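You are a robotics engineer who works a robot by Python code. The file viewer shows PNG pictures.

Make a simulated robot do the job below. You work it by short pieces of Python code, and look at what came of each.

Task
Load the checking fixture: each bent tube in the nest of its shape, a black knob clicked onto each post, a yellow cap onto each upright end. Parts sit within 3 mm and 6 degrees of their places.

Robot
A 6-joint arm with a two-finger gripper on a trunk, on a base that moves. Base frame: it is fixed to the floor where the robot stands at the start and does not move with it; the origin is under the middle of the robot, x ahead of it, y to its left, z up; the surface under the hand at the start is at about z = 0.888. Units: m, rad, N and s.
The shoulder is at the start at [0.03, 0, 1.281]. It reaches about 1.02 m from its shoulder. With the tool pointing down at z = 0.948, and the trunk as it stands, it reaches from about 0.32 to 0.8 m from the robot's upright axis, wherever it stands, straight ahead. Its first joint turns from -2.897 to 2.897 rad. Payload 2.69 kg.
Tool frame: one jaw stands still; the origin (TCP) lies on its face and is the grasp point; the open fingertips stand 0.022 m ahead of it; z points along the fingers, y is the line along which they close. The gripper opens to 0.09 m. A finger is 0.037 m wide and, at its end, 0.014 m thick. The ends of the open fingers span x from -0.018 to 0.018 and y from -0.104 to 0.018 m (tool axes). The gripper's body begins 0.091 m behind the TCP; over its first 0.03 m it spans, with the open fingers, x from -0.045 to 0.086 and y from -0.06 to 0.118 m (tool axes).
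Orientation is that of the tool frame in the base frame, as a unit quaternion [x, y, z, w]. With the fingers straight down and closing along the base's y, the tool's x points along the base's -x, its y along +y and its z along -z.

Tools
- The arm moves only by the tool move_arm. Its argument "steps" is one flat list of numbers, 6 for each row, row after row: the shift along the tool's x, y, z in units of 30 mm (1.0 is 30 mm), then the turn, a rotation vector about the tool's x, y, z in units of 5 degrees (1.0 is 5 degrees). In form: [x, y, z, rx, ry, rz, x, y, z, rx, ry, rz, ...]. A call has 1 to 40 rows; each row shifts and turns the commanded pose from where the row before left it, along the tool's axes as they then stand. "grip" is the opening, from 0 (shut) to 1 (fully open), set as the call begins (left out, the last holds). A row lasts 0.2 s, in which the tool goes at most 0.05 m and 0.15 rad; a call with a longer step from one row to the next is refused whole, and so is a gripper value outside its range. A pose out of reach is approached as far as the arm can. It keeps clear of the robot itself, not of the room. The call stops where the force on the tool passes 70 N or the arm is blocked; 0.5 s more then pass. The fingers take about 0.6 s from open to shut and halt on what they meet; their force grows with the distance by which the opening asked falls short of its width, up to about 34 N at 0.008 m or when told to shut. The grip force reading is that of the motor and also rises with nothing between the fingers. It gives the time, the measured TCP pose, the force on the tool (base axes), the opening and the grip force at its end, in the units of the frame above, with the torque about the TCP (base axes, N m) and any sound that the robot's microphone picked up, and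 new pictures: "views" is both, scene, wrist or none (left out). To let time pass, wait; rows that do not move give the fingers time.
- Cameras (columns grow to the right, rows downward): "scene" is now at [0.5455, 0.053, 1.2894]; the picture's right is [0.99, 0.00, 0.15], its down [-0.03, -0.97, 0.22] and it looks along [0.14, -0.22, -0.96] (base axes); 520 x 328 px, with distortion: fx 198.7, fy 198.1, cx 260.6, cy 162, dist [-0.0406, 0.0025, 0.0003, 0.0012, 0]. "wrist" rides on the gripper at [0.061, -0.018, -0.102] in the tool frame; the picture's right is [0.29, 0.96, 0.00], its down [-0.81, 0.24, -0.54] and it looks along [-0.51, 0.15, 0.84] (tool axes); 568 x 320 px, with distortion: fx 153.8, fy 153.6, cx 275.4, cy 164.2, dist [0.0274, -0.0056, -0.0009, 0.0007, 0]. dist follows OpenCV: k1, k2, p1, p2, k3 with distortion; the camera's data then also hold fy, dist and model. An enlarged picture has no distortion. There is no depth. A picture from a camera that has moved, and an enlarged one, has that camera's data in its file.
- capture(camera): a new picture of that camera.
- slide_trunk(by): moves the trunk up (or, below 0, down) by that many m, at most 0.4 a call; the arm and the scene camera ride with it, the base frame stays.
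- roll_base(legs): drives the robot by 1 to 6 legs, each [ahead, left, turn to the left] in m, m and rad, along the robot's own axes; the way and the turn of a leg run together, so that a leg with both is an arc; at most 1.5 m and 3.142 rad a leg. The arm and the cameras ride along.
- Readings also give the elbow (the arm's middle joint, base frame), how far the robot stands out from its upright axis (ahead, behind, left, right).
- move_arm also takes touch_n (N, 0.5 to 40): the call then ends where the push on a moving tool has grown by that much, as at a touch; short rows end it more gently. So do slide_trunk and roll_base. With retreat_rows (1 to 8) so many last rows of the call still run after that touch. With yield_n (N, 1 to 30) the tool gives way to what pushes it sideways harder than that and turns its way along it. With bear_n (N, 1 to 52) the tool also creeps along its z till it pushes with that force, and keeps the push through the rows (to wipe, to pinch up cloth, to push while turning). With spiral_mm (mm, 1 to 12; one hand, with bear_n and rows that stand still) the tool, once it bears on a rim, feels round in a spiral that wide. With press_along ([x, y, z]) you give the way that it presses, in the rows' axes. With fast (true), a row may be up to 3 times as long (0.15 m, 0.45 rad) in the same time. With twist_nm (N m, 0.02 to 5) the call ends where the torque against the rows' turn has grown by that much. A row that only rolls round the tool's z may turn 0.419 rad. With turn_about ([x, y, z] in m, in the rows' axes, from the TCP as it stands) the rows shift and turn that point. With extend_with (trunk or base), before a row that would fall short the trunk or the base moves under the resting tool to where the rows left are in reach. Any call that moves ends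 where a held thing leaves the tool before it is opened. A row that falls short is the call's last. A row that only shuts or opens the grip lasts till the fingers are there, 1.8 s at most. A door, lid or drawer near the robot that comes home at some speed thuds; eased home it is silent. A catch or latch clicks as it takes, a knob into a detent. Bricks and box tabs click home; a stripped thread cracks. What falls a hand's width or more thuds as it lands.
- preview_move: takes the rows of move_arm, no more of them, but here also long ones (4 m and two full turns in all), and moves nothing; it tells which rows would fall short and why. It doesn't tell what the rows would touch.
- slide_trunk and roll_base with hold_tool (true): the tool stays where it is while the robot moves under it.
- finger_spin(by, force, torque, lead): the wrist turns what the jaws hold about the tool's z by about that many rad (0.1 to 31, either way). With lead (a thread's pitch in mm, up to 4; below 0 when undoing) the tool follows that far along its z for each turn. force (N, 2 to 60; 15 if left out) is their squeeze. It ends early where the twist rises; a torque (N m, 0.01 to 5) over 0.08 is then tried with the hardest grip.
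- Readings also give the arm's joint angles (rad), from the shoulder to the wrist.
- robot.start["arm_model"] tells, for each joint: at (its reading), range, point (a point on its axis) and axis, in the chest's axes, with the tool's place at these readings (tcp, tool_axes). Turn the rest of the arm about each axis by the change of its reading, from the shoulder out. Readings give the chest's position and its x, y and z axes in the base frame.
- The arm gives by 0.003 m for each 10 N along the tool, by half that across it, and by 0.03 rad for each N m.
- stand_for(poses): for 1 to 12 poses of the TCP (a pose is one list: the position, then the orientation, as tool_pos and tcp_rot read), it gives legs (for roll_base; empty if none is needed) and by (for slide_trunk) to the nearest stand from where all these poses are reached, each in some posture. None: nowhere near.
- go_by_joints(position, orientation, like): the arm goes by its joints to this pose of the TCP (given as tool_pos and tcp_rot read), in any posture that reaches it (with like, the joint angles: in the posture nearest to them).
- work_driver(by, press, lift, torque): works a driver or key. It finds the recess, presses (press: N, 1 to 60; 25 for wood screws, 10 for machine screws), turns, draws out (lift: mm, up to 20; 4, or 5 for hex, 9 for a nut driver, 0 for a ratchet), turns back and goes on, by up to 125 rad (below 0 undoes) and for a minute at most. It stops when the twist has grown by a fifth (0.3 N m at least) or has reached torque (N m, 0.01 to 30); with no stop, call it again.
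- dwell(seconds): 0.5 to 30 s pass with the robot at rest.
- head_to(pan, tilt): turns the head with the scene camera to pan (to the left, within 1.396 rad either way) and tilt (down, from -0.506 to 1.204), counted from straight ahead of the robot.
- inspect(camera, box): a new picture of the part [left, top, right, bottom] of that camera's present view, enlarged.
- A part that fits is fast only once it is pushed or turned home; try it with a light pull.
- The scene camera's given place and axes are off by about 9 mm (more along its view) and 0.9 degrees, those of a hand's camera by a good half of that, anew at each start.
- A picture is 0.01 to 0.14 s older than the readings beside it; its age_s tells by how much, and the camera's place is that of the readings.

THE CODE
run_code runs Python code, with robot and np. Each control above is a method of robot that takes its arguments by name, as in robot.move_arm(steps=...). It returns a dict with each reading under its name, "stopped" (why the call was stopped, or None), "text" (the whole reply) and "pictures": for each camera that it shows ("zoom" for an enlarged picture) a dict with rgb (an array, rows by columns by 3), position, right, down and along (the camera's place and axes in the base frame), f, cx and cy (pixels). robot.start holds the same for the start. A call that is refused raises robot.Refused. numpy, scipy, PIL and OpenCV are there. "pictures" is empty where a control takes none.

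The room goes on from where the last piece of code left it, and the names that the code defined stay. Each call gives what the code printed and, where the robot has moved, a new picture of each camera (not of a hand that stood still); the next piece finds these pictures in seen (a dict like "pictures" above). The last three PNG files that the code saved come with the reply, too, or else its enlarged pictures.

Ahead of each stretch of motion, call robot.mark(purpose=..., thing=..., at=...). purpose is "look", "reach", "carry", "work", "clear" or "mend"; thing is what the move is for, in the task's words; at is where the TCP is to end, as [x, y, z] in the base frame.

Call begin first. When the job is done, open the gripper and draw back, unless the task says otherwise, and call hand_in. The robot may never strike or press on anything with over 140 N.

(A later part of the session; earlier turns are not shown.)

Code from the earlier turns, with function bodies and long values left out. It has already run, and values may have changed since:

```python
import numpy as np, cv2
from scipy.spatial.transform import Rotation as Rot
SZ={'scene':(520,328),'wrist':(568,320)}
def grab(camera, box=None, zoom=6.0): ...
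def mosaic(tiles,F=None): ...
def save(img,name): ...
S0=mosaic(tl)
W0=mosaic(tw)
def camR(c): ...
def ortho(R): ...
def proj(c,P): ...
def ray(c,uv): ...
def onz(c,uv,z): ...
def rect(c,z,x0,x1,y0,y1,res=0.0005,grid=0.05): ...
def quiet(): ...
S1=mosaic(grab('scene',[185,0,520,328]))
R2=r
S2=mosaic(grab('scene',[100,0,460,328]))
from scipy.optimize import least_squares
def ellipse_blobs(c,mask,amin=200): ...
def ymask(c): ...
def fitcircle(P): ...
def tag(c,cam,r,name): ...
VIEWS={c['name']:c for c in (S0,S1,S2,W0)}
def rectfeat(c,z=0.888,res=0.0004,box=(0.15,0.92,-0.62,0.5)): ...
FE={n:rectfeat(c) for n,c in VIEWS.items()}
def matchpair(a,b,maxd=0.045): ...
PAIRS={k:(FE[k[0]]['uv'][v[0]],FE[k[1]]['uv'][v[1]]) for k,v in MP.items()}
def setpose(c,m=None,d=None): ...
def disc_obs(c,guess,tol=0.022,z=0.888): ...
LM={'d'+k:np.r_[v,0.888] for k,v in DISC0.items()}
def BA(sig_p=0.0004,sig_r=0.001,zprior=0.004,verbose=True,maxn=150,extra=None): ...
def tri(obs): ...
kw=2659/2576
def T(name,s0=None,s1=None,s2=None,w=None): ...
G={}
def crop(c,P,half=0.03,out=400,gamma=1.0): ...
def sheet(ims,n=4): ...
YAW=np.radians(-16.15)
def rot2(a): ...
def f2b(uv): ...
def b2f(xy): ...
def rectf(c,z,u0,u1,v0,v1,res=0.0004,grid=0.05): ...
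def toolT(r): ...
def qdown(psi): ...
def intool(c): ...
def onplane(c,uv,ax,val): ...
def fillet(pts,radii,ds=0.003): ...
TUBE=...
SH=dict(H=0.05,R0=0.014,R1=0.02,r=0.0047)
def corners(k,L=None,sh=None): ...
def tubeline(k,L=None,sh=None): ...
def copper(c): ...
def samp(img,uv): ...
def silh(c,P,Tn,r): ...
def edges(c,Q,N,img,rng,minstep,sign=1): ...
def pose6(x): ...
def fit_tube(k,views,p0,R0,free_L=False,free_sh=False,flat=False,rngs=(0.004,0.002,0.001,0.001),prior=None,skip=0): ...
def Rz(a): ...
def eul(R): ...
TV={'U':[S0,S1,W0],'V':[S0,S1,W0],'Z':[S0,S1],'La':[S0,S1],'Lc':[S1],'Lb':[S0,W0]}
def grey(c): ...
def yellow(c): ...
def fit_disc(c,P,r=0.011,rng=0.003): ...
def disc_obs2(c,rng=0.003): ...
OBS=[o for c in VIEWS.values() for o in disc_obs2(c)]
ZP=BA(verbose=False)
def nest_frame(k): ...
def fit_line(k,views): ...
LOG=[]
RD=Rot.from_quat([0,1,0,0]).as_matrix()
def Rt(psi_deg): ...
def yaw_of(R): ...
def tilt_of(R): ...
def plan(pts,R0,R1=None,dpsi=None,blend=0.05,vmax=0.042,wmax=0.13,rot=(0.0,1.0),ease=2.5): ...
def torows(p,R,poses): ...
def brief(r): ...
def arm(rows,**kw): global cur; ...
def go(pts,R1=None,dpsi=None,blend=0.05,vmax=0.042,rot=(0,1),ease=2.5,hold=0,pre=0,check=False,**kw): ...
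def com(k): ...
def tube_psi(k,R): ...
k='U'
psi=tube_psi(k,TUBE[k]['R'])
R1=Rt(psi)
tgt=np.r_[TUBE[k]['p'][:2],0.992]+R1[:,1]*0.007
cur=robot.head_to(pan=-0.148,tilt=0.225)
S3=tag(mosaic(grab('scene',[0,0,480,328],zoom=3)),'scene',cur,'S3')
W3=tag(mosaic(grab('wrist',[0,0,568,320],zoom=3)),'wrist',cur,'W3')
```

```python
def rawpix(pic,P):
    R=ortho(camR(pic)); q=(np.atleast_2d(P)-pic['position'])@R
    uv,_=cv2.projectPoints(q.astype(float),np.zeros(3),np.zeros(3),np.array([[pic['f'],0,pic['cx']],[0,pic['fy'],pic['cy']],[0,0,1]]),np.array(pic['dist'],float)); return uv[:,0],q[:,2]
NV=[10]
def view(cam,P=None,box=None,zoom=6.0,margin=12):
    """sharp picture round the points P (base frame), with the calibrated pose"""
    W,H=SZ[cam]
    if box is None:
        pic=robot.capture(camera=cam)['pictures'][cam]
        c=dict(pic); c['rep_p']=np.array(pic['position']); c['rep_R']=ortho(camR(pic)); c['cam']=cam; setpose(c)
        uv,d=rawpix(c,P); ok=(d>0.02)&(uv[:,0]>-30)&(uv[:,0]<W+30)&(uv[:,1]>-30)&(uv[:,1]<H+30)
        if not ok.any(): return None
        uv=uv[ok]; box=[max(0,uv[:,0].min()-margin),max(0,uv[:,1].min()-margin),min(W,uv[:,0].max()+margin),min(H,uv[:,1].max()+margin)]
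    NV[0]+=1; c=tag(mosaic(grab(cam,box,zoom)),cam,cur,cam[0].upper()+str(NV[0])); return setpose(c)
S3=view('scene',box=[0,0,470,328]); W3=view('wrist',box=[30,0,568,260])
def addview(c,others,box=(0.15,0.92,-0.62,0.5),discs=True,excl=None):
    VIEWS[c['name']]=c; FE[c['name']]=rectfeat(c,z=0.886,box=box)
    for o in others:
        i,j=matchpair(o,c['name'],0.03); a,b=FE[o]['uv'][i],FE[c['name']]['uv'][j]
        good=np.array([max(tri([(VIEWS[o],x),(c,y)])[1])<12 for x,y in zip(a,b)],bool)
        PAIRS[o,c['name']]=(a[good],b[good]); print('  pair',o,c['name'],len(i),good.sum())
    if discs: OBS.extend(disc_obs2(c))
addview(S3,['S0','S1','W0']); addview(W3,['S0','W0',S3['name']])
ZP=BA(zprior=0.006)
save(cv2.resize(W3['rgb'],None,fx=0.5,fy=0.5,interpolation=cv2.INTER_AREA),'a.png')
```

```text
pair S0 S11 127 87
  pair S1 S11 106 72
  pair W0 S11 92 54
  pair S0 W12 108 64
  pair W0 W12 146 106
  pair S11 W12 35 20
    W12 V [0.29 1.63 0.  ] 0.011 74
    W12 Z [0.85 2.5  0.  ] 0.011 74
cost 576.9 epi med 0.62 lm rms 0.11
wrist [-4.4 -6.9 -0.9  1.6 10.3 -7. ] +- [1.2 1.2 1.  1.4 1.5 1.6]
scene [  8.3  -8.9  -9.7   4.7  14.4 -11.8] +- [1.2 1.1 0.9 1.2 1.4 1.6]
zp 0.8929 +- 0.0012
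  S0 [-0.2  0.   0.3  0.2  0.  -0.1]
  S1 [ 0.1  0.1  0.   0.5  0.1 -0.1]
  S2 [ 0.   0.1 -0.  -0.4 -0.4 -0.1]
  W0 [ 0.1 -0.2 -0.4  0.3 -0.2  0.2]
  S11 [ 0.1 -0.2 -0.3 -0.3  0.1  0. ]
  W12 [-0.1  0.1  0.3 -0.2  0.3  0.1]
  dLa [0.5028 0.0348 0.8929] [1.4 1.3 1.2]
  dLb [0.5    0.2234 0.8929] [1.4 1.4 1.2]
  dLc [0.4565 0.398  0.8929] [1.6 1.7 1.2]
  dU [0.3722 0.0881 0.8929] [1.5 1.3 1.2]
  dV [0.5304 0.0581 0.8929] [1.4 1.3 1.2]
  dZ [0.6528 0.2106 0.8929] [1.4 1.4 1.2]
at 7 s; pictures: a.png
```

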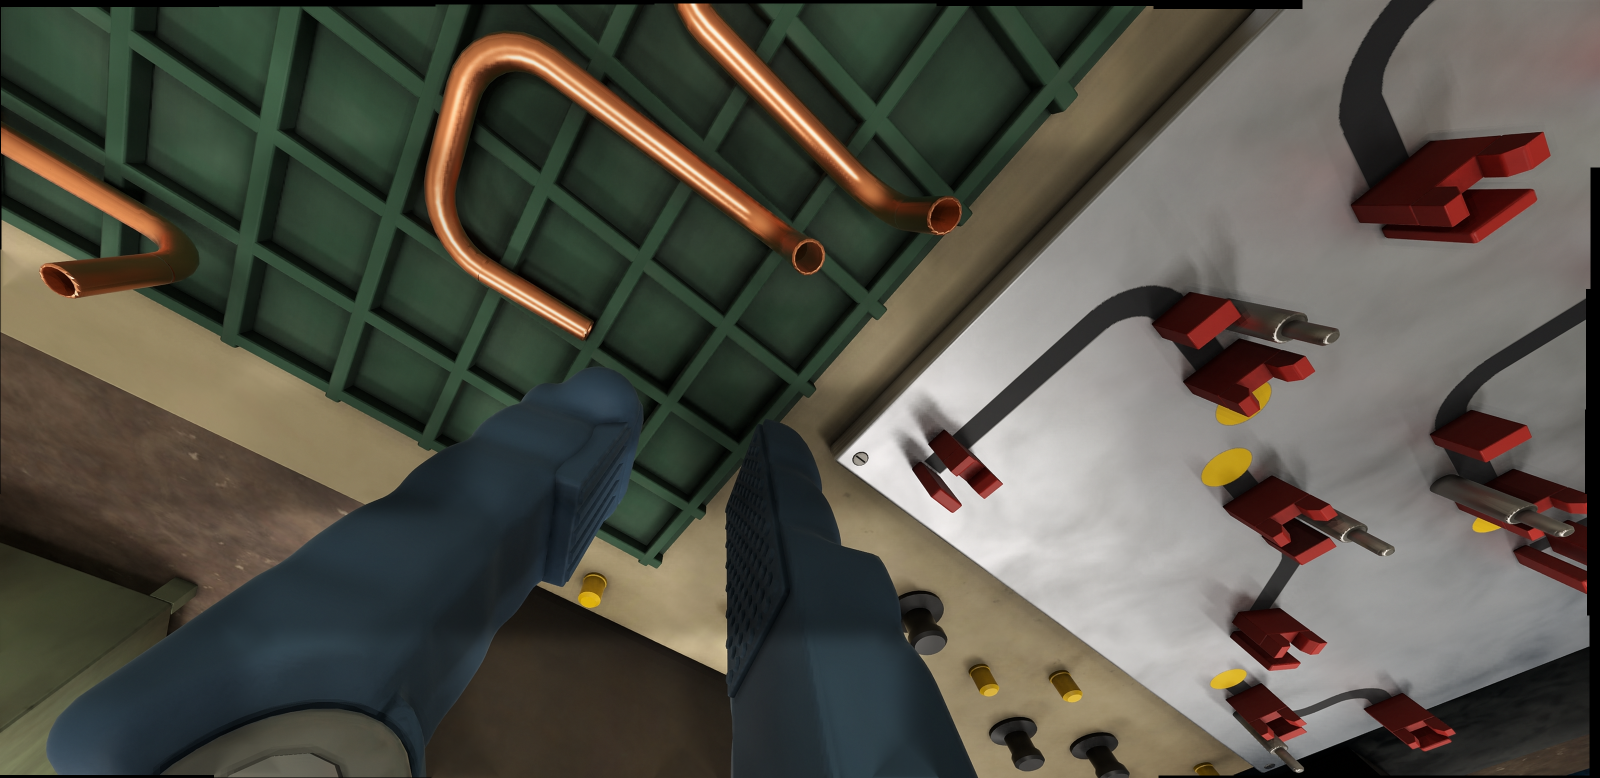

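```python
v=intool(W3)
for uv in [(627,425),(579,490),(563,583),(557,480),(541,580),(612,412),(600,368),(640,410)]: print('moving',uv,onplane(v,np.array(uv,float)*2,0,0.017).round(4))
for uv in [(762,422),(788,592),(733,697),(728,500)]: print('fixed',uv,onplane(v,np.array(uv,float)*2,1,0).round(4))
def top_from(c,uv,z): return onz(c,np.array(uv,float),z)
DZ=ZP-0.8904; ZT=0.8925+DZ
for k,uv in (('U',(808,257)),('V',(944,215)),('Lb',(59,281))):
    t=top_from(W3,np.array(uv)*2,ZT+0.05)
    f=fit_tube(k,[W3,S3] if k!='Lb' else [W3,W0,S0],np.r_[t[:2],ZT],Rz(YAW-np.pi/2+(np.radians(6) if k=='U' else 0)),flat=True,rngs=(0.008,0.004,0.002,0.001,0.001))
    print(k,t.round(4),f['p'].round(4),eul(f['R']),f['n'],f['med'],'old',TUBE[k]['p'].round(4)); TUBE[k]['p'],TUBE[k]['R']=f['p'],f['R']
def draw_tube(c,k,p,R,im=None):
    im=c['rgb'].copy() if im is None else im; P,Tn=tubeline(k); P=P@R.T+p; Tn=Tn@R.T
    Q,N,s=silh(c,P,Tn,SH['r'])
    a=np.linspace(0,2*np.pi,24); cs=corners(k); Q=np.vstack([Q,(np.c_[np.cos(a)*SH['r'],np.sin(a)*SH['r'],0*a+SH['H']])@R.T+p,[cs[-1]@R.T+p]])
    for u in proj(c,Q):
        if abs(u).max()<1e4: cv2.circle(im,(int(u[0]*8),int(u[1]*8)),12,(0,255,255),-1,cv2.LINE_AA,3)
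    return im
im=W3['rgb'].copy(); im2=S3['rgb'].copy()
for k in ('U','V'): draw_tube(W3,k,TUBE[k]['p'],TUBE[k]['R'],im); draw_tube(S3,k,TUBE[k]['p'],TUBE[k]['R'],im2)
save(np.hstack([im[:850,800:2000],im2[-850:,:1000]]),'a.png')
```

```text
moving (627, 425) [ 0.017  -0.0336 -0.0038]
moving (579, 490) [ 0.017  -0.0367 -0.0326]
moving (563, 583) [ 0.017  -0.0332 -0.0541]
moving (557, 480) [ 0.017  -0.0408 -0.0313]
moving (541, 580) [ 0.017  -0.036  -0.0544]
moving (612, 412) [ 0.017  -0.0379  0.0006]
moving (600, 368) [ 0.017  -0.0463  0.0252]
moving (640, 410) [ 0.017  -0.0322  0.0059]
fixed (762, 422) [ 0.0174 -0.      0.0196]
fixed (788, 592) [ 0.0166  0.     -0.0453]
fixed (733, 697) [-0.0123  0.     -0.0454]
fixed (728, 500) [-0.0139  0.      0.0255]
U [ 0.5181 -0.1893  0.945 ] [ 0.5182 -0.1886  0.8952] [-2.000e-02  0.000e+00 -1.017e+02] [117, 78] [0.19, 0.12] old [ 0.5783 -0.1947  0.8938]
V [ 0.4953 -0.1589  0.945 ] [ 0.4959 -0.1587  0.8951] [ 1.0000e-02 -0.0000e+00 -1.0605e+02] [44, 101] [0.28, 0.11] old [ 0.4965 -0.1606  0.8929]
Lb [ 0.6012 -0.3903  0.945 ] [ 0.6017 -0.391   0.8948] [ 1.0000e-02  1.0000e-02 -1.0634e+02] [55, 103, 61] [0.12, 0.16, 0.15] old [ 0.6026 -0.394   0.8926]
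at 7 s; pictures: none, as the robot has not moved
```

View /workdir/runs/start0/a.png

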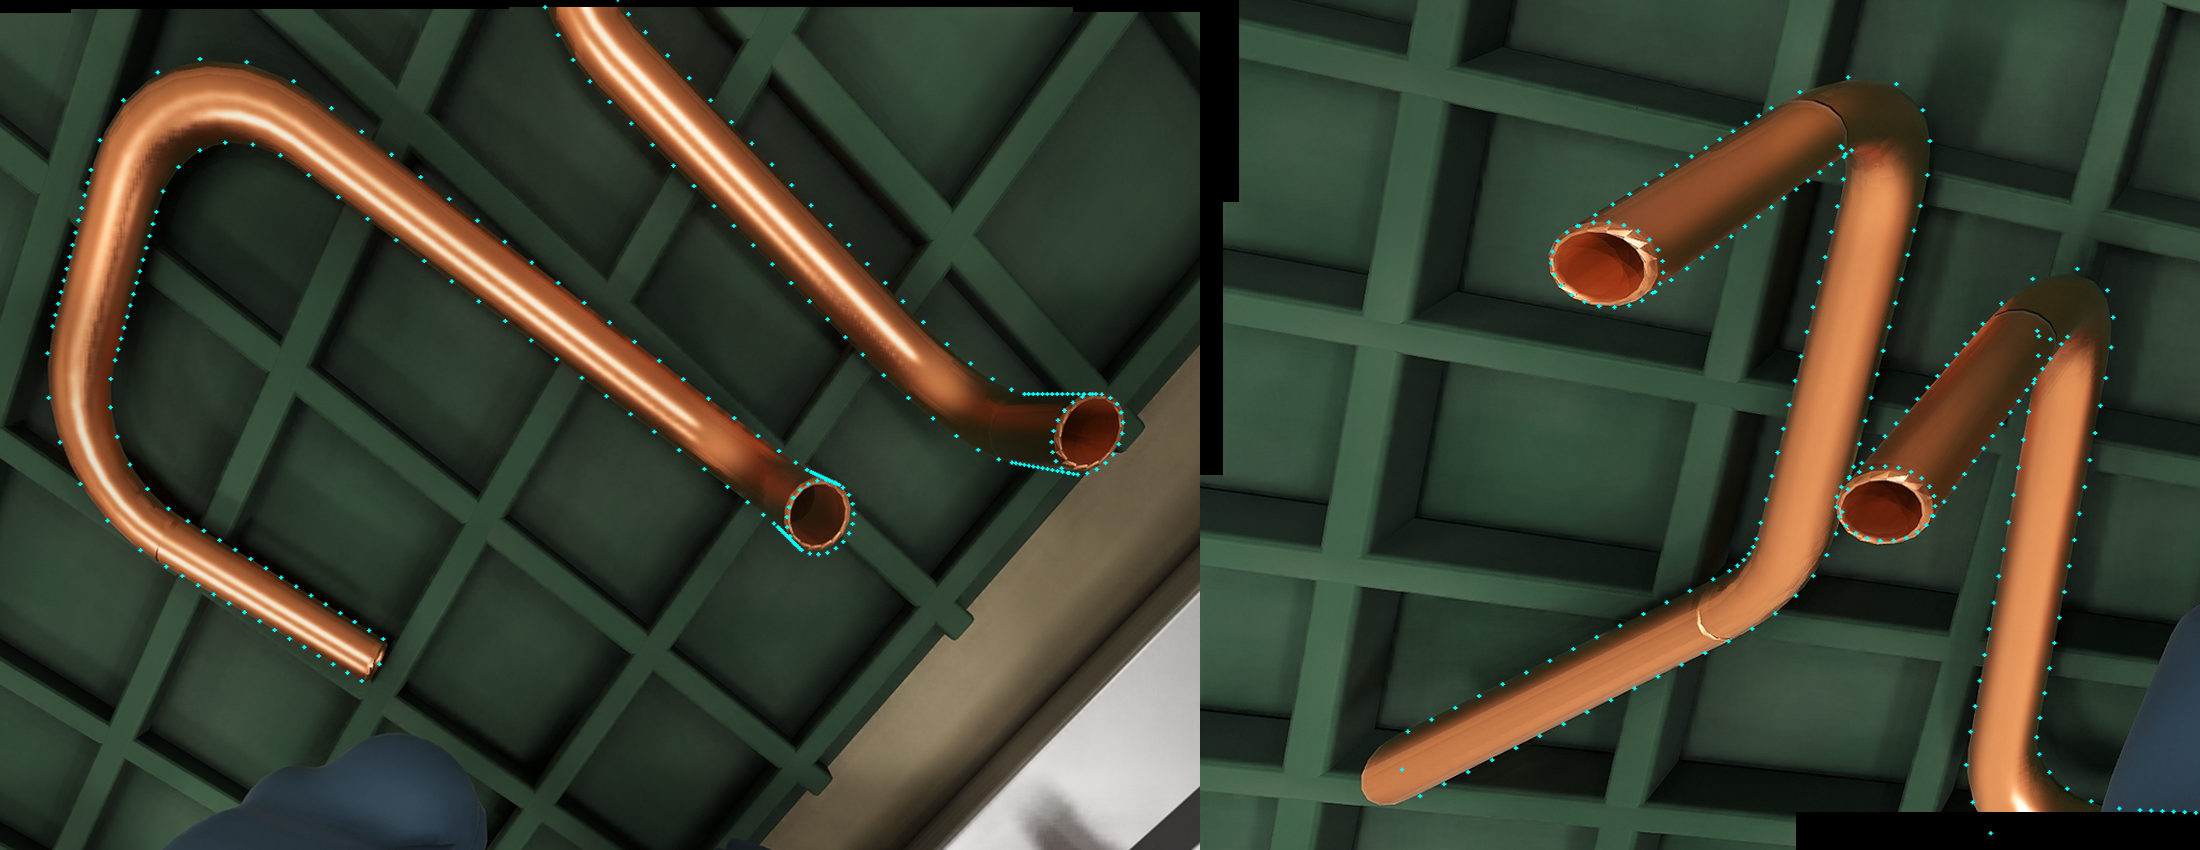

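```python
def sym(v,near,far):
    a,b=ray(v,np.array(near,float)),ray(v,np.array(far,float)); o=v['position']
    f=lambda h:(o+a*(h-o[0])/a[0])-(o+b*(-h-o[0])/b[0])
    h=least_squares(lambda h:f(h[0])[1:]*1e3,[0.015]).x[0]; return h,(o+a*(h-o[0])/a[0]),f(h)[1:]
v0=intool(W0); v3=intool(W3)
h,P,e=sym(v0,np.array([733,875])*kw,np.array([760,1085])*kw); print(h,P,e, onplane(v0,np.array([737,703])*kw,0,h))
h,P,e=sym(v3,np.array([579,490])*2,np.array([563,583])*2); print(h,P,e, onplane(v3,np.array([627,425.])*2,0,h))
h,P,e=sym(v3,np.array([788,592])*2,np.array([733,697])*2); print('fixed',h,P,e)
save(np.hstack([(255*(W3['rgb'][650:1450,900:1800]/255.)**0.55).astype(np.uint8),(255*(W0['rgb'][478:1278,300:900]/255.)**0.55).astype(np.uint8)]),'b.png')
```

```text
0.012390280081656048 [ 0.01239028 -0.07374126 -0.03216064] [2.57231642e-05 1.81611091e-05] [ 0.01239028 -0.09219978 -0.00206306]
0.012313054460402286 [ 0.01231305 -0.03783461 -0.02599359] [3.34229054e-05 5.53769485e-06] [ 0.01231305 -0.03440408  0.00558611]
fixed 0.014940348338606156 [ 0.01494035  0.00086672 -0.043489  ] [-2.38808064e-05  1.12510284e-05]
at 7 s; pictures: b.png
```

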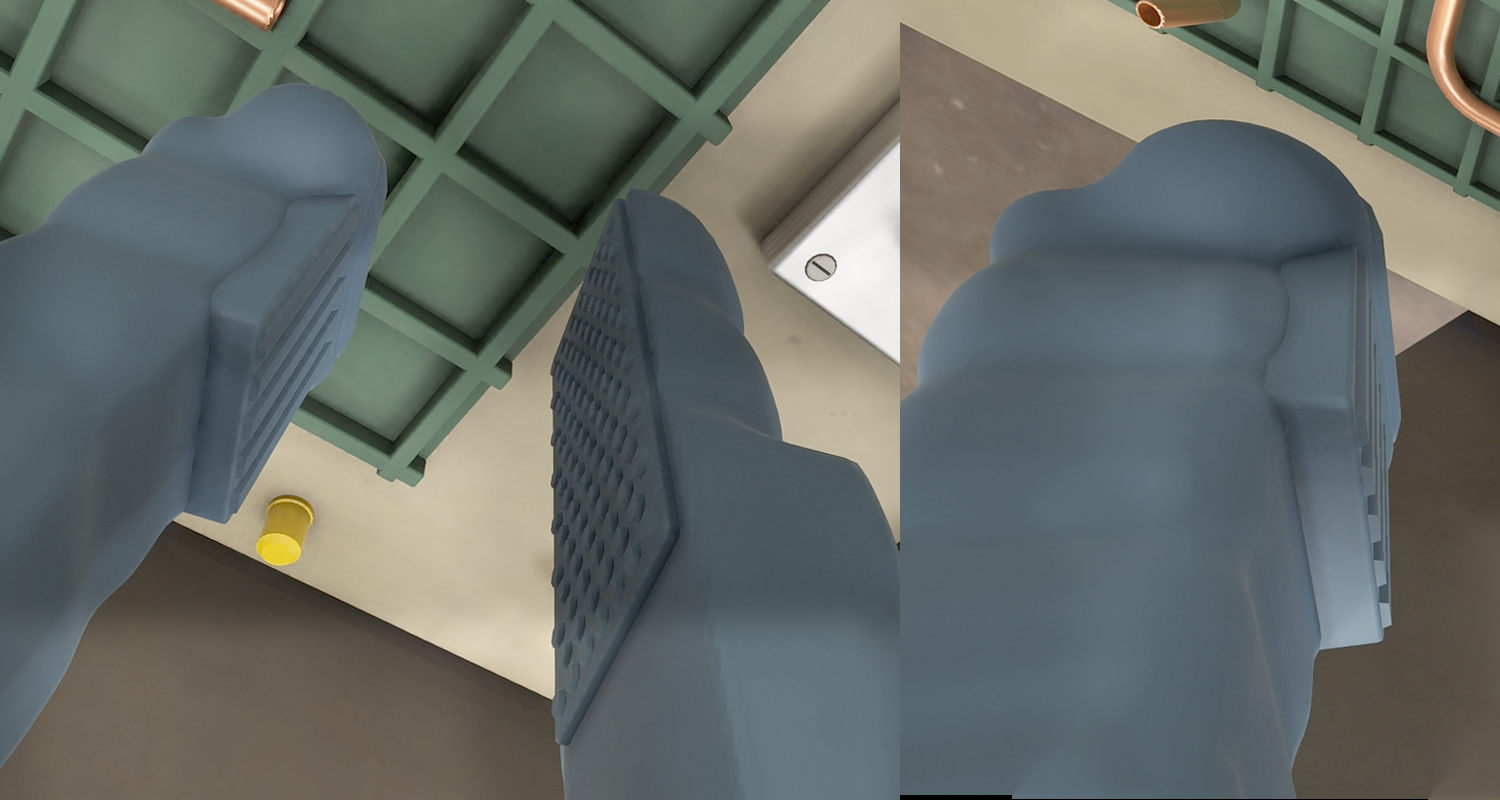

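```python
def enh(im,lo=20,hi=110,k=3):
    g=cv2.resize(im,None,fx=k,fy=k,interpolation=cv2.INTER_CUBIC).astype(np.float32); return np.clip((g-lo)/(hi-lo)*255,0,255).astype(np.uint8)
a=enh(W3['rgb'][700:1200,1000:1350],10,120,2); b=enh(W0['rgb'][580:1180,560:860],10,120,2)[:1200]
H=1200; a=np.pad(a,((0,H-a.shape[0]),(0,0),(0,0)))
save(np.hstack([a,b]),'b.png')
for near,far in [((1283,810),(1232,1025)),((1280,790),(1215,1040))]:
    print(sym(v3,near,far))
print(sym(v0,np.array([755,680])*kw,np.array([772,890])*kw))
```

```text
(np.float64(0.017001922752198865), array([ 0.01700192, -0.03228333,  0.00897299]), array([2.53704006e-04, 1.57488007e-05]))
(np.float64(0.019729399358299968), array([ 0.0197294 , -0.03311807,  0.00827757]), array([1.22132337e-03, 8.95033615e-05]))
(np.float64(0.014133815123859566), array([ 0.01413382, -0.09212181,  0.00108635]), array([0.00038556, 0.00025369]))
at 7 s; pictures: b.png
```

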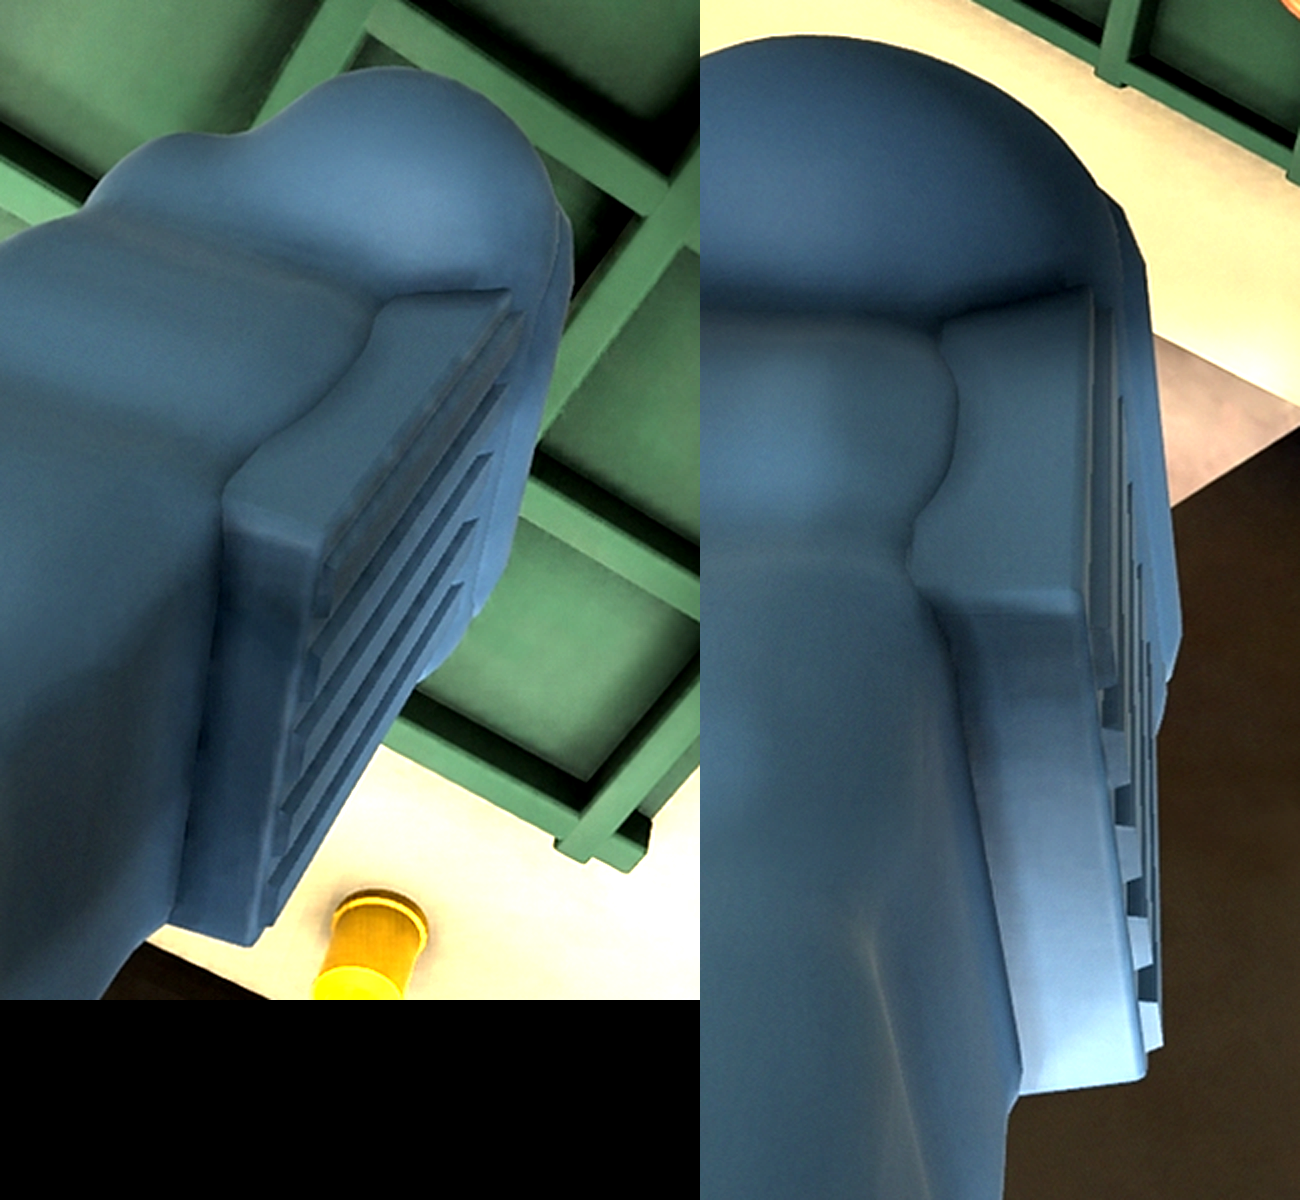

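```python
def L3(p): return [float(round(x,4)) for x in p]
k='V'; psi=tube_psi(k,TUBE[k]['R']); R1=Rt(psi); tgt=np.r_[TUBE[k]['p'][:2],0.982]+R1[:,1]*0.0065
robot.mark(purpose='reach',thing='45-degree tube',at=L3(tgt-[0,0,0.04]))
go([tgt],R1,grip=0.27)
def tubepts(k,p=None,R=None):
    p=TUBE[k]['p'] if p is None else p; R=TUBE[k]['R'] if R is None else R
    return np.array(corners(k))@R.T+p
w=view('wrist',tubepts(k),margin=25); s=view('scene',tubepts(k),margin=25)
f=fit_tube(k,[w,s],TUBE[k]['p'],TUBE[k]['R'],flat=True); print(f['p'].round(4),eul(f['R']),f['n'],f['med'],TUBE[k]['p'].round(4))
p,R=toolT(cur); print('in tool',((f['p']-p)@R).round(4))
def side(ims,H=700):
    return np.hstack([cv2.resize(i,(int(i.shape[1]*H/i.shape[0]),H),interpolation=cv2.INTER_AREA) for i in ims])
save(side([draw_tube(c,k,f['p'],f['R']) for c in (w,s)]),'a.png')
```

```text
t=8.8 p=[ 0.4985 -0.1528  0.9813] yaw=-23.32 lean=[ 0.09 -0.14] F=[-0.2, 0.1, 0.1] T=[-0.01, -0.02, -0.01] w=0.024 ff=0.0 q=[0.316, 0.752, 0.0, 1.988, -0.003, 0.394, 0.093] stop=None joints allow a turn about the tool's z of: [2.793, -3.142]
   err mm [ 0.1 -0.  -0.7] rot deg [-0.14 -0.09 -0.07] rows 7
[ 0.4967 -0.157   0.8939] [ 0.0000e+00 -1.0000e-02 -1.0619e+02] [93, 37] [0.15, 0.32] [ 0.4959 -0.1587  0.8951]
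in tool [ 0.0002 -0.0044  0.0874]
at 9 s; pictures: scene, wrist, a.png
```

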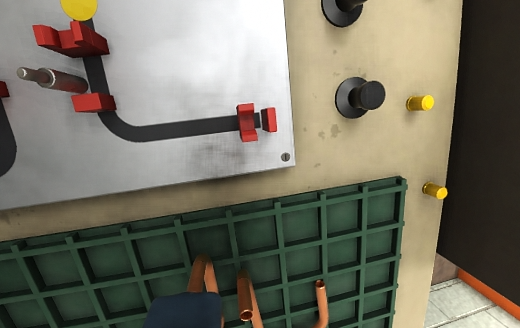

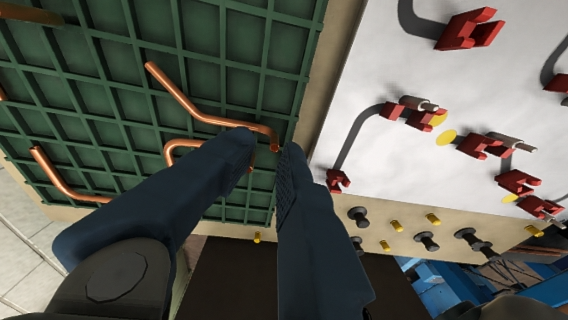

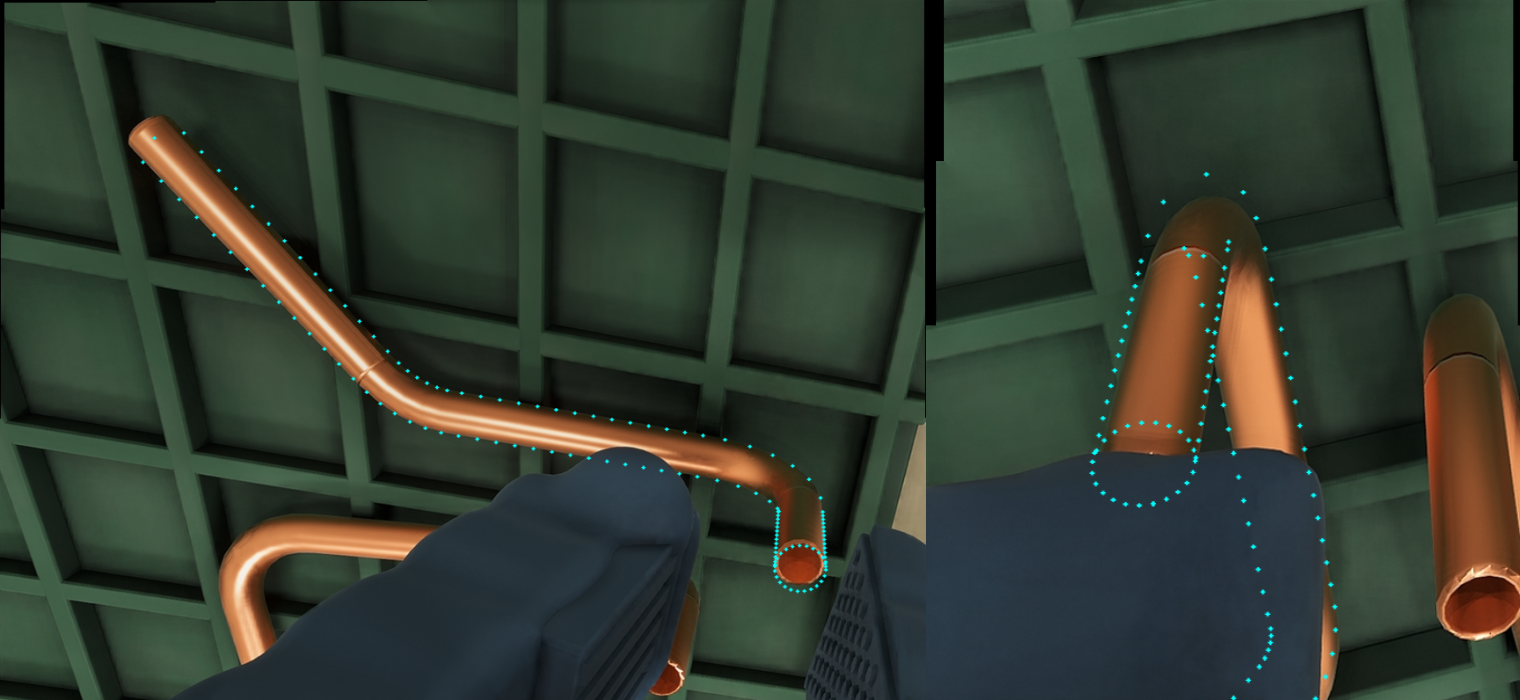

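```python
W4=view('wrist',box=[30,0,568,260]); S4=view('scene',box=[0,0,470,328])
addview(S4,['S0','S1','W0',S3['name']]); addview(W4,['S0','W0',W3['name'],S4['name']])
ZP=BA(zprior=0.006)
def fingermask(c):
    if 'fm' not in c:
        g=cv2.GaussianBlur(c['rgb'].astype(np.float32),(0,0),1.5); m=((g[...,2]-g[...,0])/(g.sum(2)/3+8)>0.22)&(g[...,2]>g[...,1])
        m|=c['rgb'].sum(2)==0
        c['fm']=cv2.dilate(cv2.morphologyEx(m.astype(np.uint8),cv2.MORPH_OPEN,np.ones((5,5),np.uint8)),np.ones((13,13),np.uint8)).astype(np.float32)
    return c['fm']
_edges=edges
def edges(c,Q,N,img,rng,minstep,sign=1):
    e,nn,pm,ok=_edges(c,Q,N,img,rng,minstep,sign)
    ok&=(np.nan_to_num(samp(fingermask(c),e),nan=1)<0.5)&(np.nan_to_num(samp(fingermask(c),proj(c,Q)),nan=1)<0.5)
    return e,nn,pm,ok
for vs_ in ([W4,S4],[W4],[W4,S4,W3,S3,W0,S0,S1]):
    f=fit_tube('V',vs_,TUBE['V']['p'],TUBE['V']['R'],flat=True,free_sh=len(vs_)>2,free_L=len(vs_)>2); print(f['p'].round(4),eul(f['R']),f['n'],f['med'],f['sh'].round(4),f['L'].round(4),((f['p']-p)@R).round(4))
save(side([draw_tube(W4,k,f['p'],f['R'])[0:1000,500:1700],draw_tube(S4,k,f['p'],f['R'])[-700:,900:1700]]),'a.png')
```

```text
pair S0 S16 156 108
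  pair S1 S16 156 122
  pair W0 S16 116 77
  pair S11 S16 142 121
    S16 La [0.24 0.36 0.  ] 0.011 38
  pair S0 W15 124 78
  pair W0 W15 163 123
  pair W12 W15 113 90
  pair S16 W15 30 14
    W15 V [-0.12  2.09  0.  ] 0.011 74
cost 783.7 epi med 0.61 lm rms 0.12
wrist [-4.5 -5.2 -0.2  2.5  9.7 -7.6] +- [0.7 0.8 0.8 1.2 1.3 1.4]
scene [  9.2  -9.3  -9.9   4.4  15.1 -11.6] +- [0.7 0.7 0.9 1.  1.1 1.5]
zp 0.8934 +- 0.0011
  S0 [-0.1  0.   0.3  0.2 -0.1 -0.1]
  S1 [ 0.2  0.1  0.3  0.4 -0.  -0.1]
  S2 [ 0.1  0.1 -0.3 -0.3 -0.5  0.3]
  W0 [-0.1  0.  -0.5  0.9 -0.3  0.1]
  S11 [ 0.3 -0.1 -0.2 -0.6 -0.2 -0.1]
  W12 [-0.5  0.3  0.5  0.3 -0.3  0.2]
  S16 [-0.2  0.2 -0.2  0.6  0.2 -0.3]
  W15 [ 0.3 -0.6 -0.  -0.7  1.2  0. ]
  dLa [0.504  0.0351 0.8934] [0.7 0.7 1.1]
  dLb [0.5013 0.2235 0.8934] [0.9 0.8 1.1]
  dLc [0.4579 0.3979 0.8934] [1.  1.  1.1]
  dU [0.3736 0.0884 0.8934] [0.8 0.8 1.1]
  dV [0.5317 0.0584 0.8934] [0.7 0.7 1.1]
  dZ [0.654  0.2108 0.8934] [0.9 0.9 1.1]
[ 0.4977 -0.1579  0.8964] [ 1.0000e-02  1.0000e-02 -1.0634e+02] [96, 36] [0.25, 0.15] [0.022  0.022  0.0048] [0.0907 0.063 ] [-0.0011 -0.0049  0.0849]
[ 0.4983 -0.158   0.8947] [ 1.0000e-02 -0.0000e+00 -1.0618e+02] [92] [0.13] [0.022  0.022  0.0048] [0.0907 0.063 ] [-0.0017 -0.0048  0.0866]
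[ 0.4974 -0.1579  0.8964] [ 3.0000e-02  1.0000e-02 -1.0601e+02] [93, 36, 43, 100, 71, 98, 91] [0.19, 0.09, 0.24, 0.09, 0.13, 0.18, 0.22] [0.0206 0.0236 0.0047] [0.0903 0.063 ] [-0.0008 -0.005   0.085 ]
at 9 s; pictures: a.png
```

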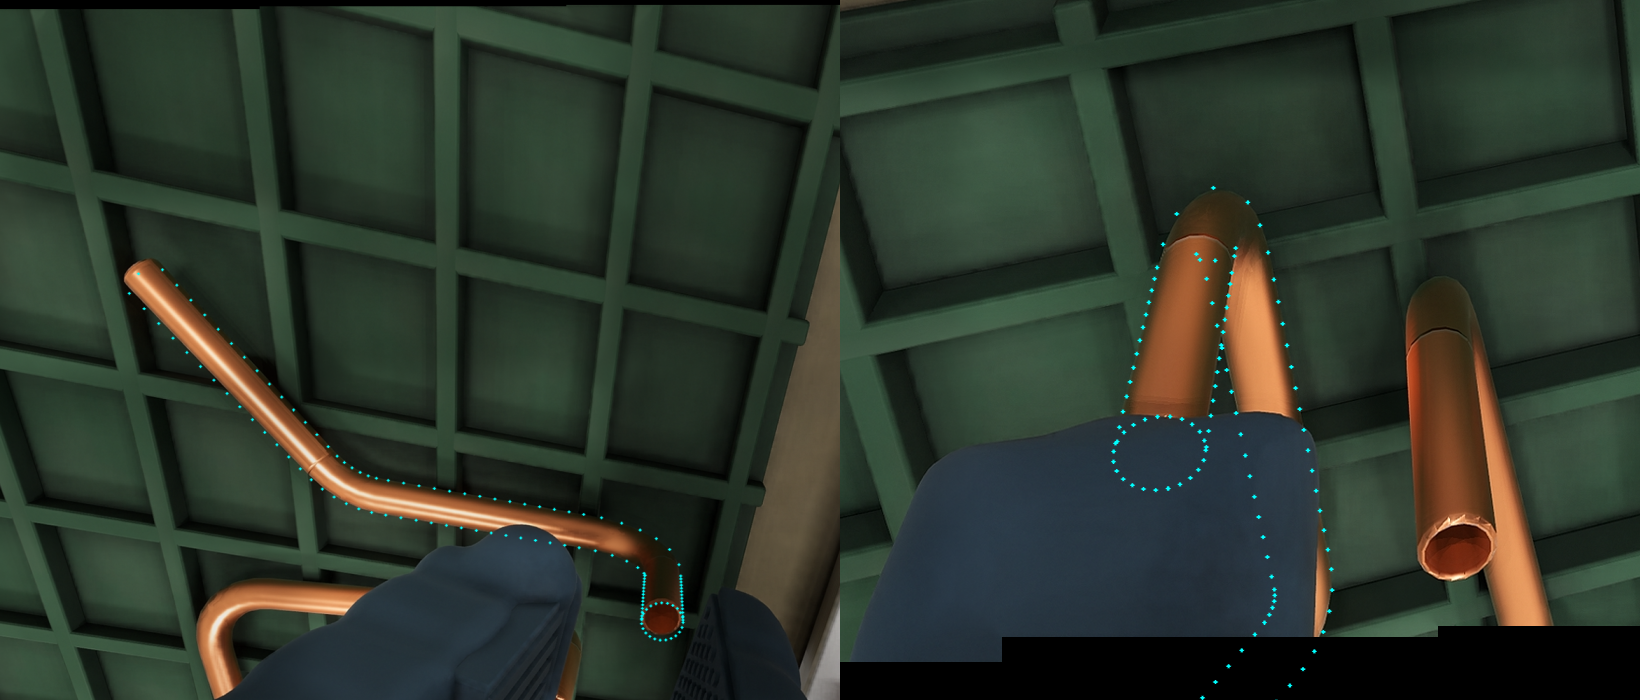

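```python
TUBE['V']['p'],TUBE['V']['R']=f['p'],f['R']
p,R=toolT(cur); R1=Rt(yaw_of(R)); tgt=f['p']+[0,0,0.05-0.005]+R1[:,1]*0.006
robot.mark(purpose='reach',thing='45-degree tube',at=L3(tgt))
go([tgt],R1,vmax=0.012,ease=1.5,touch_n=5)
if cur['stopped'] is None: arm([0.]*6*2,grip=0.0)
```

```text
t=10.9 p=[ 0.4987 -0.153   0.9416] yaw=-23.32 lean=[-0.02 -0.11] F=[0.3, -0.3, 0.0] T=[-0.01, 0.03, -0.03] w=0.024 ff=0.0 q=[0.314, 0.841, 0.0, 1.965, -0.003, 0.33, 0.093] stop=None joints allow a turn about the tool's z of: [2.793, -3.142]
   err mm [-1.1 -0.6  0.2] rot deg [-0.11  0.02  0.  ] rows 5
t=11.8 p=[ 0.4991 -0.1526  0.9411] yaw=-23.18 lean=[0.14 0.09] F=[0.9, 0.0, 0.4] T=[0.03, -0.03, -0.02] w=0.0077 ff=34.1 q=[0.312, 0.843, 0.0, 1.962, 0.0, 0.332, 0.091] stop=None mean force: [0.04, 0.2, 0.16] joints allow a turn about the tool's z of: [2.793, -3.142]
at 12 s; pictures: scene, wrist
```

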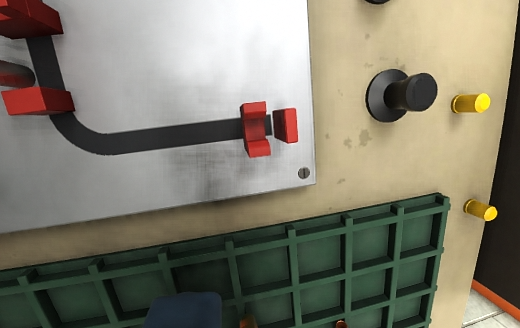

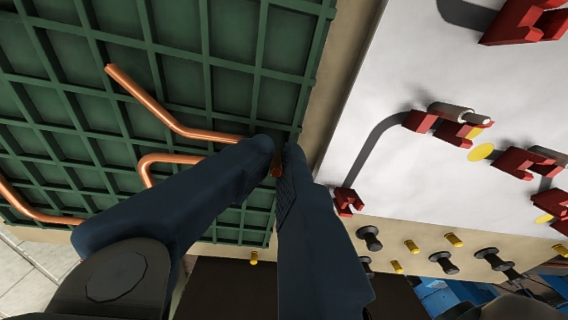

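```python
def inhand(k,p0=None,R0=None,show=True,rngs=(0.004,0.002,0.001,0.001)):
    p,R=toolT(cur)
    if p0 is None: p0=p+R@HAND[0]; R0=R@HAND[1]
    w=view('wrist',tubepts(k,p0,R0),margin=25)
    def pr(q,Q):
        a=((q+Q[:,2]*0.035)-p)@R; return [(a[1]+0.004)/0.001]
    f=fit_tube(k,[w],p0,R0,prior=pr,rngs=rngs)
    h=((f['p']-p)@R,R.T@f['R']); top=(f['p']+f['R'][:,2]*0.05-p)@R
    print('tube',f['p'].round(4),eul(f['R']),f['n'],f['med'],'sd',(f['sd']*1000).round(1),'| top in tool',top.round(4),'axis in tool deg',np.degrees(h[1][:2,2]).round(2))
    if show: save(side([draw_tube(w,k,f['p'],f['R'])]),'a.png')
    return h,w,f
HAND,w,f=inhand('V',TUBE['V']['p'],TUBE['V']['R'])
save((255*(draw_tube(w,k,f['p'],f['R'])/255.)**0.7).astype(np.uint8),'a.png')
```

```text
tube [ 0.4996 -0.1556  0.893 ] [   0.47   -1.79 -105.22] [78] [0.09] sd [0.2 0.2 0.6 4.8 4.5 2.6] | top in tool [-0.001  -0.0011 -0.0019] axis in tool deg [0.62 1.84]
at 12 s; pictures: a.png
```

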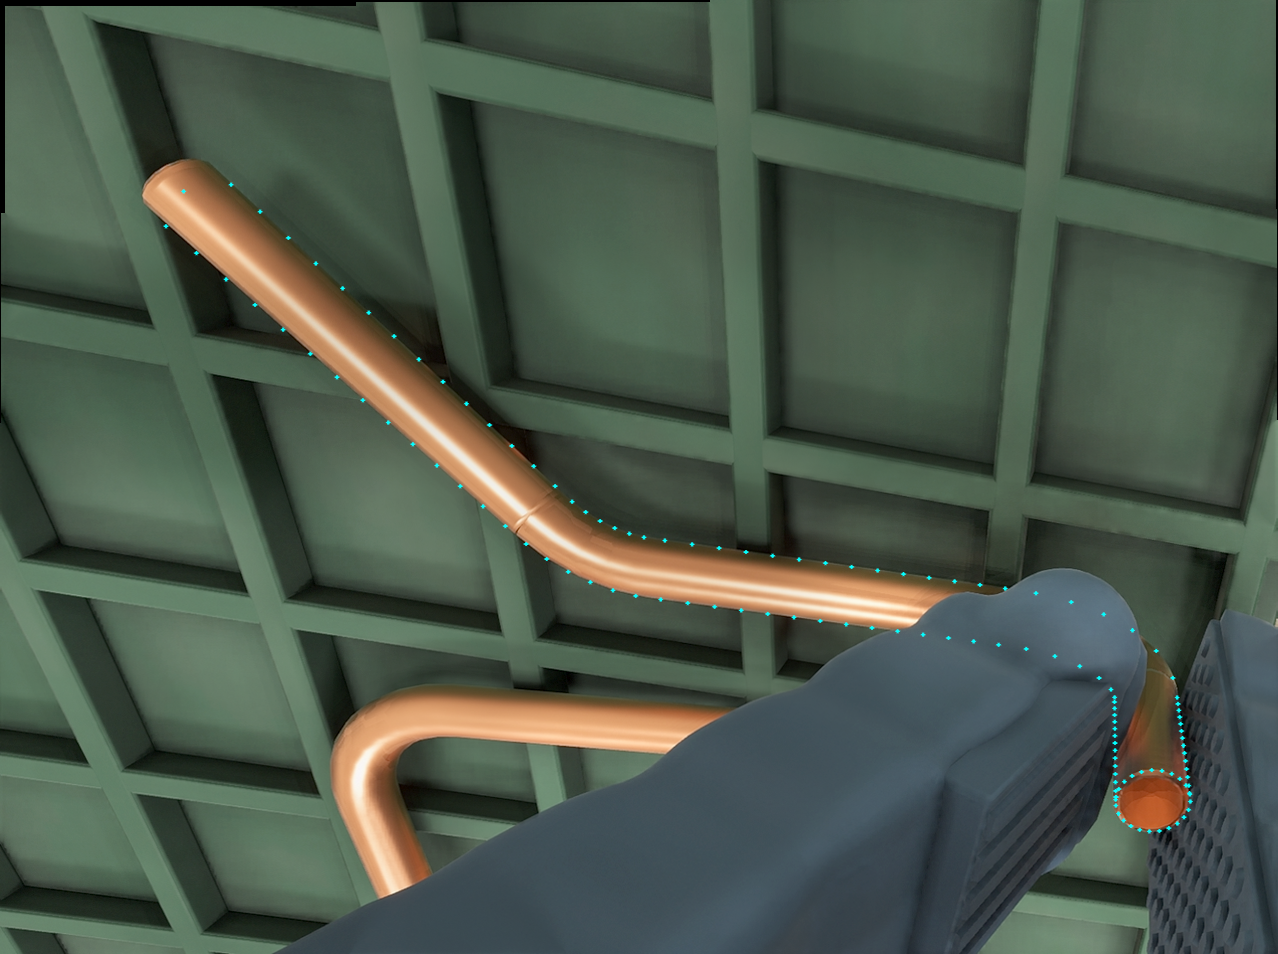

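```python
def inhand(k,p0=None,R0=None,show=True,rngs=(0.004,0.002,0.001,0.001),ztop=-0.005,w=None,sz=0.0004):
    p,R=toolT(cur)
    if p0 is None: p0=p+R@HAND[0]; R0=R@HAND[1]
    if w is None: w=view('wrist',tubepts(k,p0,R0),margin=25)
    def pr(q,Q):
        a=((q+Q[:,2]*0.05)-p)@R; return [(a[2]-ztop)/sz]
    f=fit_tube(k,[w],p0,R0,prior=pr,rngs=rngs)
    h=((f['p']-p)@R,R.T@f['R']); top=(f['p']+f['R'][:,2]*0.05-p)@R
    print('tube',f['p'].round(4),eul(f['R']),f['n'],f['med'],'sd',(f['sd']*1000).round(1),'| top in tool',top.round(4),'axis in tool deg',np.degrees(h[1][:2,2]).round(2))
    if show: save(side([draw_tube(w,k,f['p'],f['R'])]),'a.png')
    return h,w,f
HAND,w,f=inhand('V',TUBE['V']['p'],TUBE['V']['R'],w=w,show=False,sz=0.0002)
def place_pose(k,up=0.0):
    q,Q=nest_frame(k); q=q+[0,0,0.0205+up]
    R=Q@HAND[1].T; return q-R@HAND[0],R
tgt,R1=place_pose('V',0.032); R1=Rt(yaw_of(R1)); p,R=toolT(cur)
dpsi=(yaw_of(R1)-yaw_of(R))%360; print(tgt,yaw_of(R1),dpsi)
robot.mark(purpose='carry',thing='45-degree tube',at=L3(tgt-[0,0,0.032]))
pts=[np.r_[p[:2],1.04],np.r_[tgt[:2],1.04],tgt]
go(pts,R1,dpsi=dpsi,blend=0.035,rot=(0.17,0.93),check=True)
go(pts,R1,dpsi=dpsi,blend=0.035,rot=(0.17,0.93))
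```

```text
tube [ 0.4986 -0.1545  0.896 ] [-3.0000e-02 -6.4000e-01 -1.0478e+02] [81] [0.11] sd [0.1 0.1 0.2 2.6 4.8 2.6] | top in tool [-0.0002 -0.0014 -0.0049] axis in tool deg [-0.02  0.77]
[0.53126531 0.05702405 0.99097926] 155.44794085187675 178.62930925617678
29 rows; preview: every row is in reach
t=18.7 p=[0.5326 0.057  0.991 ] yaw=155.51 lean=[-0.12 -0.56] F=[0.9, 0.7, -0.2] T=[0.01, 0.02, 0.0] w=0.0077 ff=33.7 q=[-0.115, 0.749, 0.0, 1.946, -0.017, 0.447, -2.581] stop=None joints allow a turn about the tool's z of: [5.585, -0.349]
   err mm [ 1.3 -0.   0. ] rot deg [-0.56  0.12  0.07] rows 29
at 19 s; pictures: scene, wrist
```

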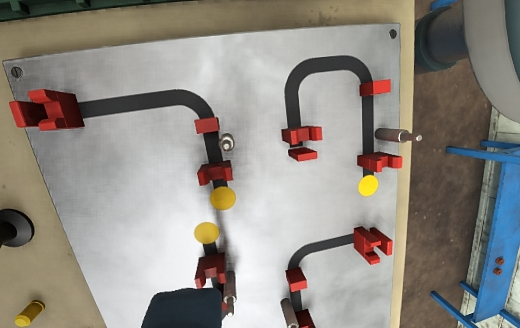

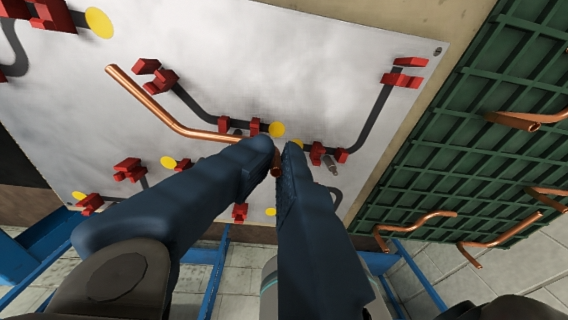

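```python
W5=view('wrist',box=[0,0,568,250]); S5=view('scene',box=[0,0,440,328])
addview(S5,['S0','S2','W0'],discs=False); addview(W5,['S0','S2','W0',S5['name']],discs=False)
OBS.extend(disc_obs2(S5,0.005)); OBS.extend(disc_obs2(W5,0.005))
ZP=BA(zprior=0.006)
v=intool(W5); print('cam',v['position'])
print('fixed pad',sym(intool(W3),np.array([788,592])*2,np.array([733,697])*2))
```

```text
pair S0 S19 47 30
  pair S2 S19 42 26
  pair W0 S19 72 55
  pair S0 W18 164 89
  pair S2 W18 56 21
  pair W0 W18 82 33
  pair S19 W18 18 8
    S19 U [-2.28 -2.03  0.  ] 0.011 74
    S19 La [-1.91 -2.24  0.  ] 0.011 83
    S19 V [-1.83 -2.17  0.  ] 0.011 70
    W18 U [-1.47 -0.49  0.  ] 0.0108 68
    W18 Lc [-2.38 -1.32  0.  ] 0.0108 53
    W18 Lb [-2.03 -0.94  0.  ] 0.0109 66
    W18 V [-1.84 -0.18  0.  ] 0.0109 74
    W18 Z [-2.86 -1.04  0.  ] 0.0109 77
cost 896.0 epi med 0.64 lm rms 0.15
wrist [-4.9 -5.8 -0.7  3.6  9.9 -7.8] +- [0.3 0.6 0.8 0.8 1.  1.3]
scene [  8.8  -8.5  -9.4   3.8  13.8 -12.5] +- [0.3 0.3 0.8 0.8 0.8 1.4]
zp 0.8931 +- 0.001
  S0 [-0.2  0.3  0.3  0.4 -0.1  0.1]
  S1 [ 0.3  0.3  0.2  0.4 -0.  -0.1]
  S2 [-0.   0.1  0.  -0.1 -0.2  0. ]
  W0 [ 0.  -0.  -0.8  0.8 -0.5  0.5]
  S11 [-0.   0.1 -0.2 -0.4  0.1  0. ]
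  W12 [-0.5  0.2  0.3  0.3 -0.4  0.5]
  S16 [-0.2  0.1 -0.2  0.3  0.1 -0.1]
  W15 [ 0.5 -1.  -0.2 -1.3  1.   0.2]
  S19 [ 0.   0.8 -0.2  0.5 -0.  -0.1]
  W18 [ 0.2 -0.7  0.7 -0.8 -0.3 -0.9]
  dLa [0.5031 0.0343 0.8931] [0.2 0.2 1. ]
  dLb [0.5002 0.2227 0.8931] [0.4 0.3 1. ]
  dLc [0.4566 0.397  0.8931] [0.6 0.6 1. ]
  dU [0.3725 0.0876 0.8931] [0.3 0.3 1. ]
  dV [0.5307 0.0577 0.8931] [0.2 0.2 1. ]
  dZ [0.6528 0.21   0.8931] [0.4 0.4 1. ]
cam [ 0.06390952 -0.02422    -0.09907055]
fixed pad (np.float64(0.014688343677079859), array([ 0.01468834,  0.00021767, -0.04469504]), array([-1.57136042e-05,  7.37201521e-06]))
at 19 s; pictures: 478_zoom.png, 479_zoom.png, 480_zoom.png
```

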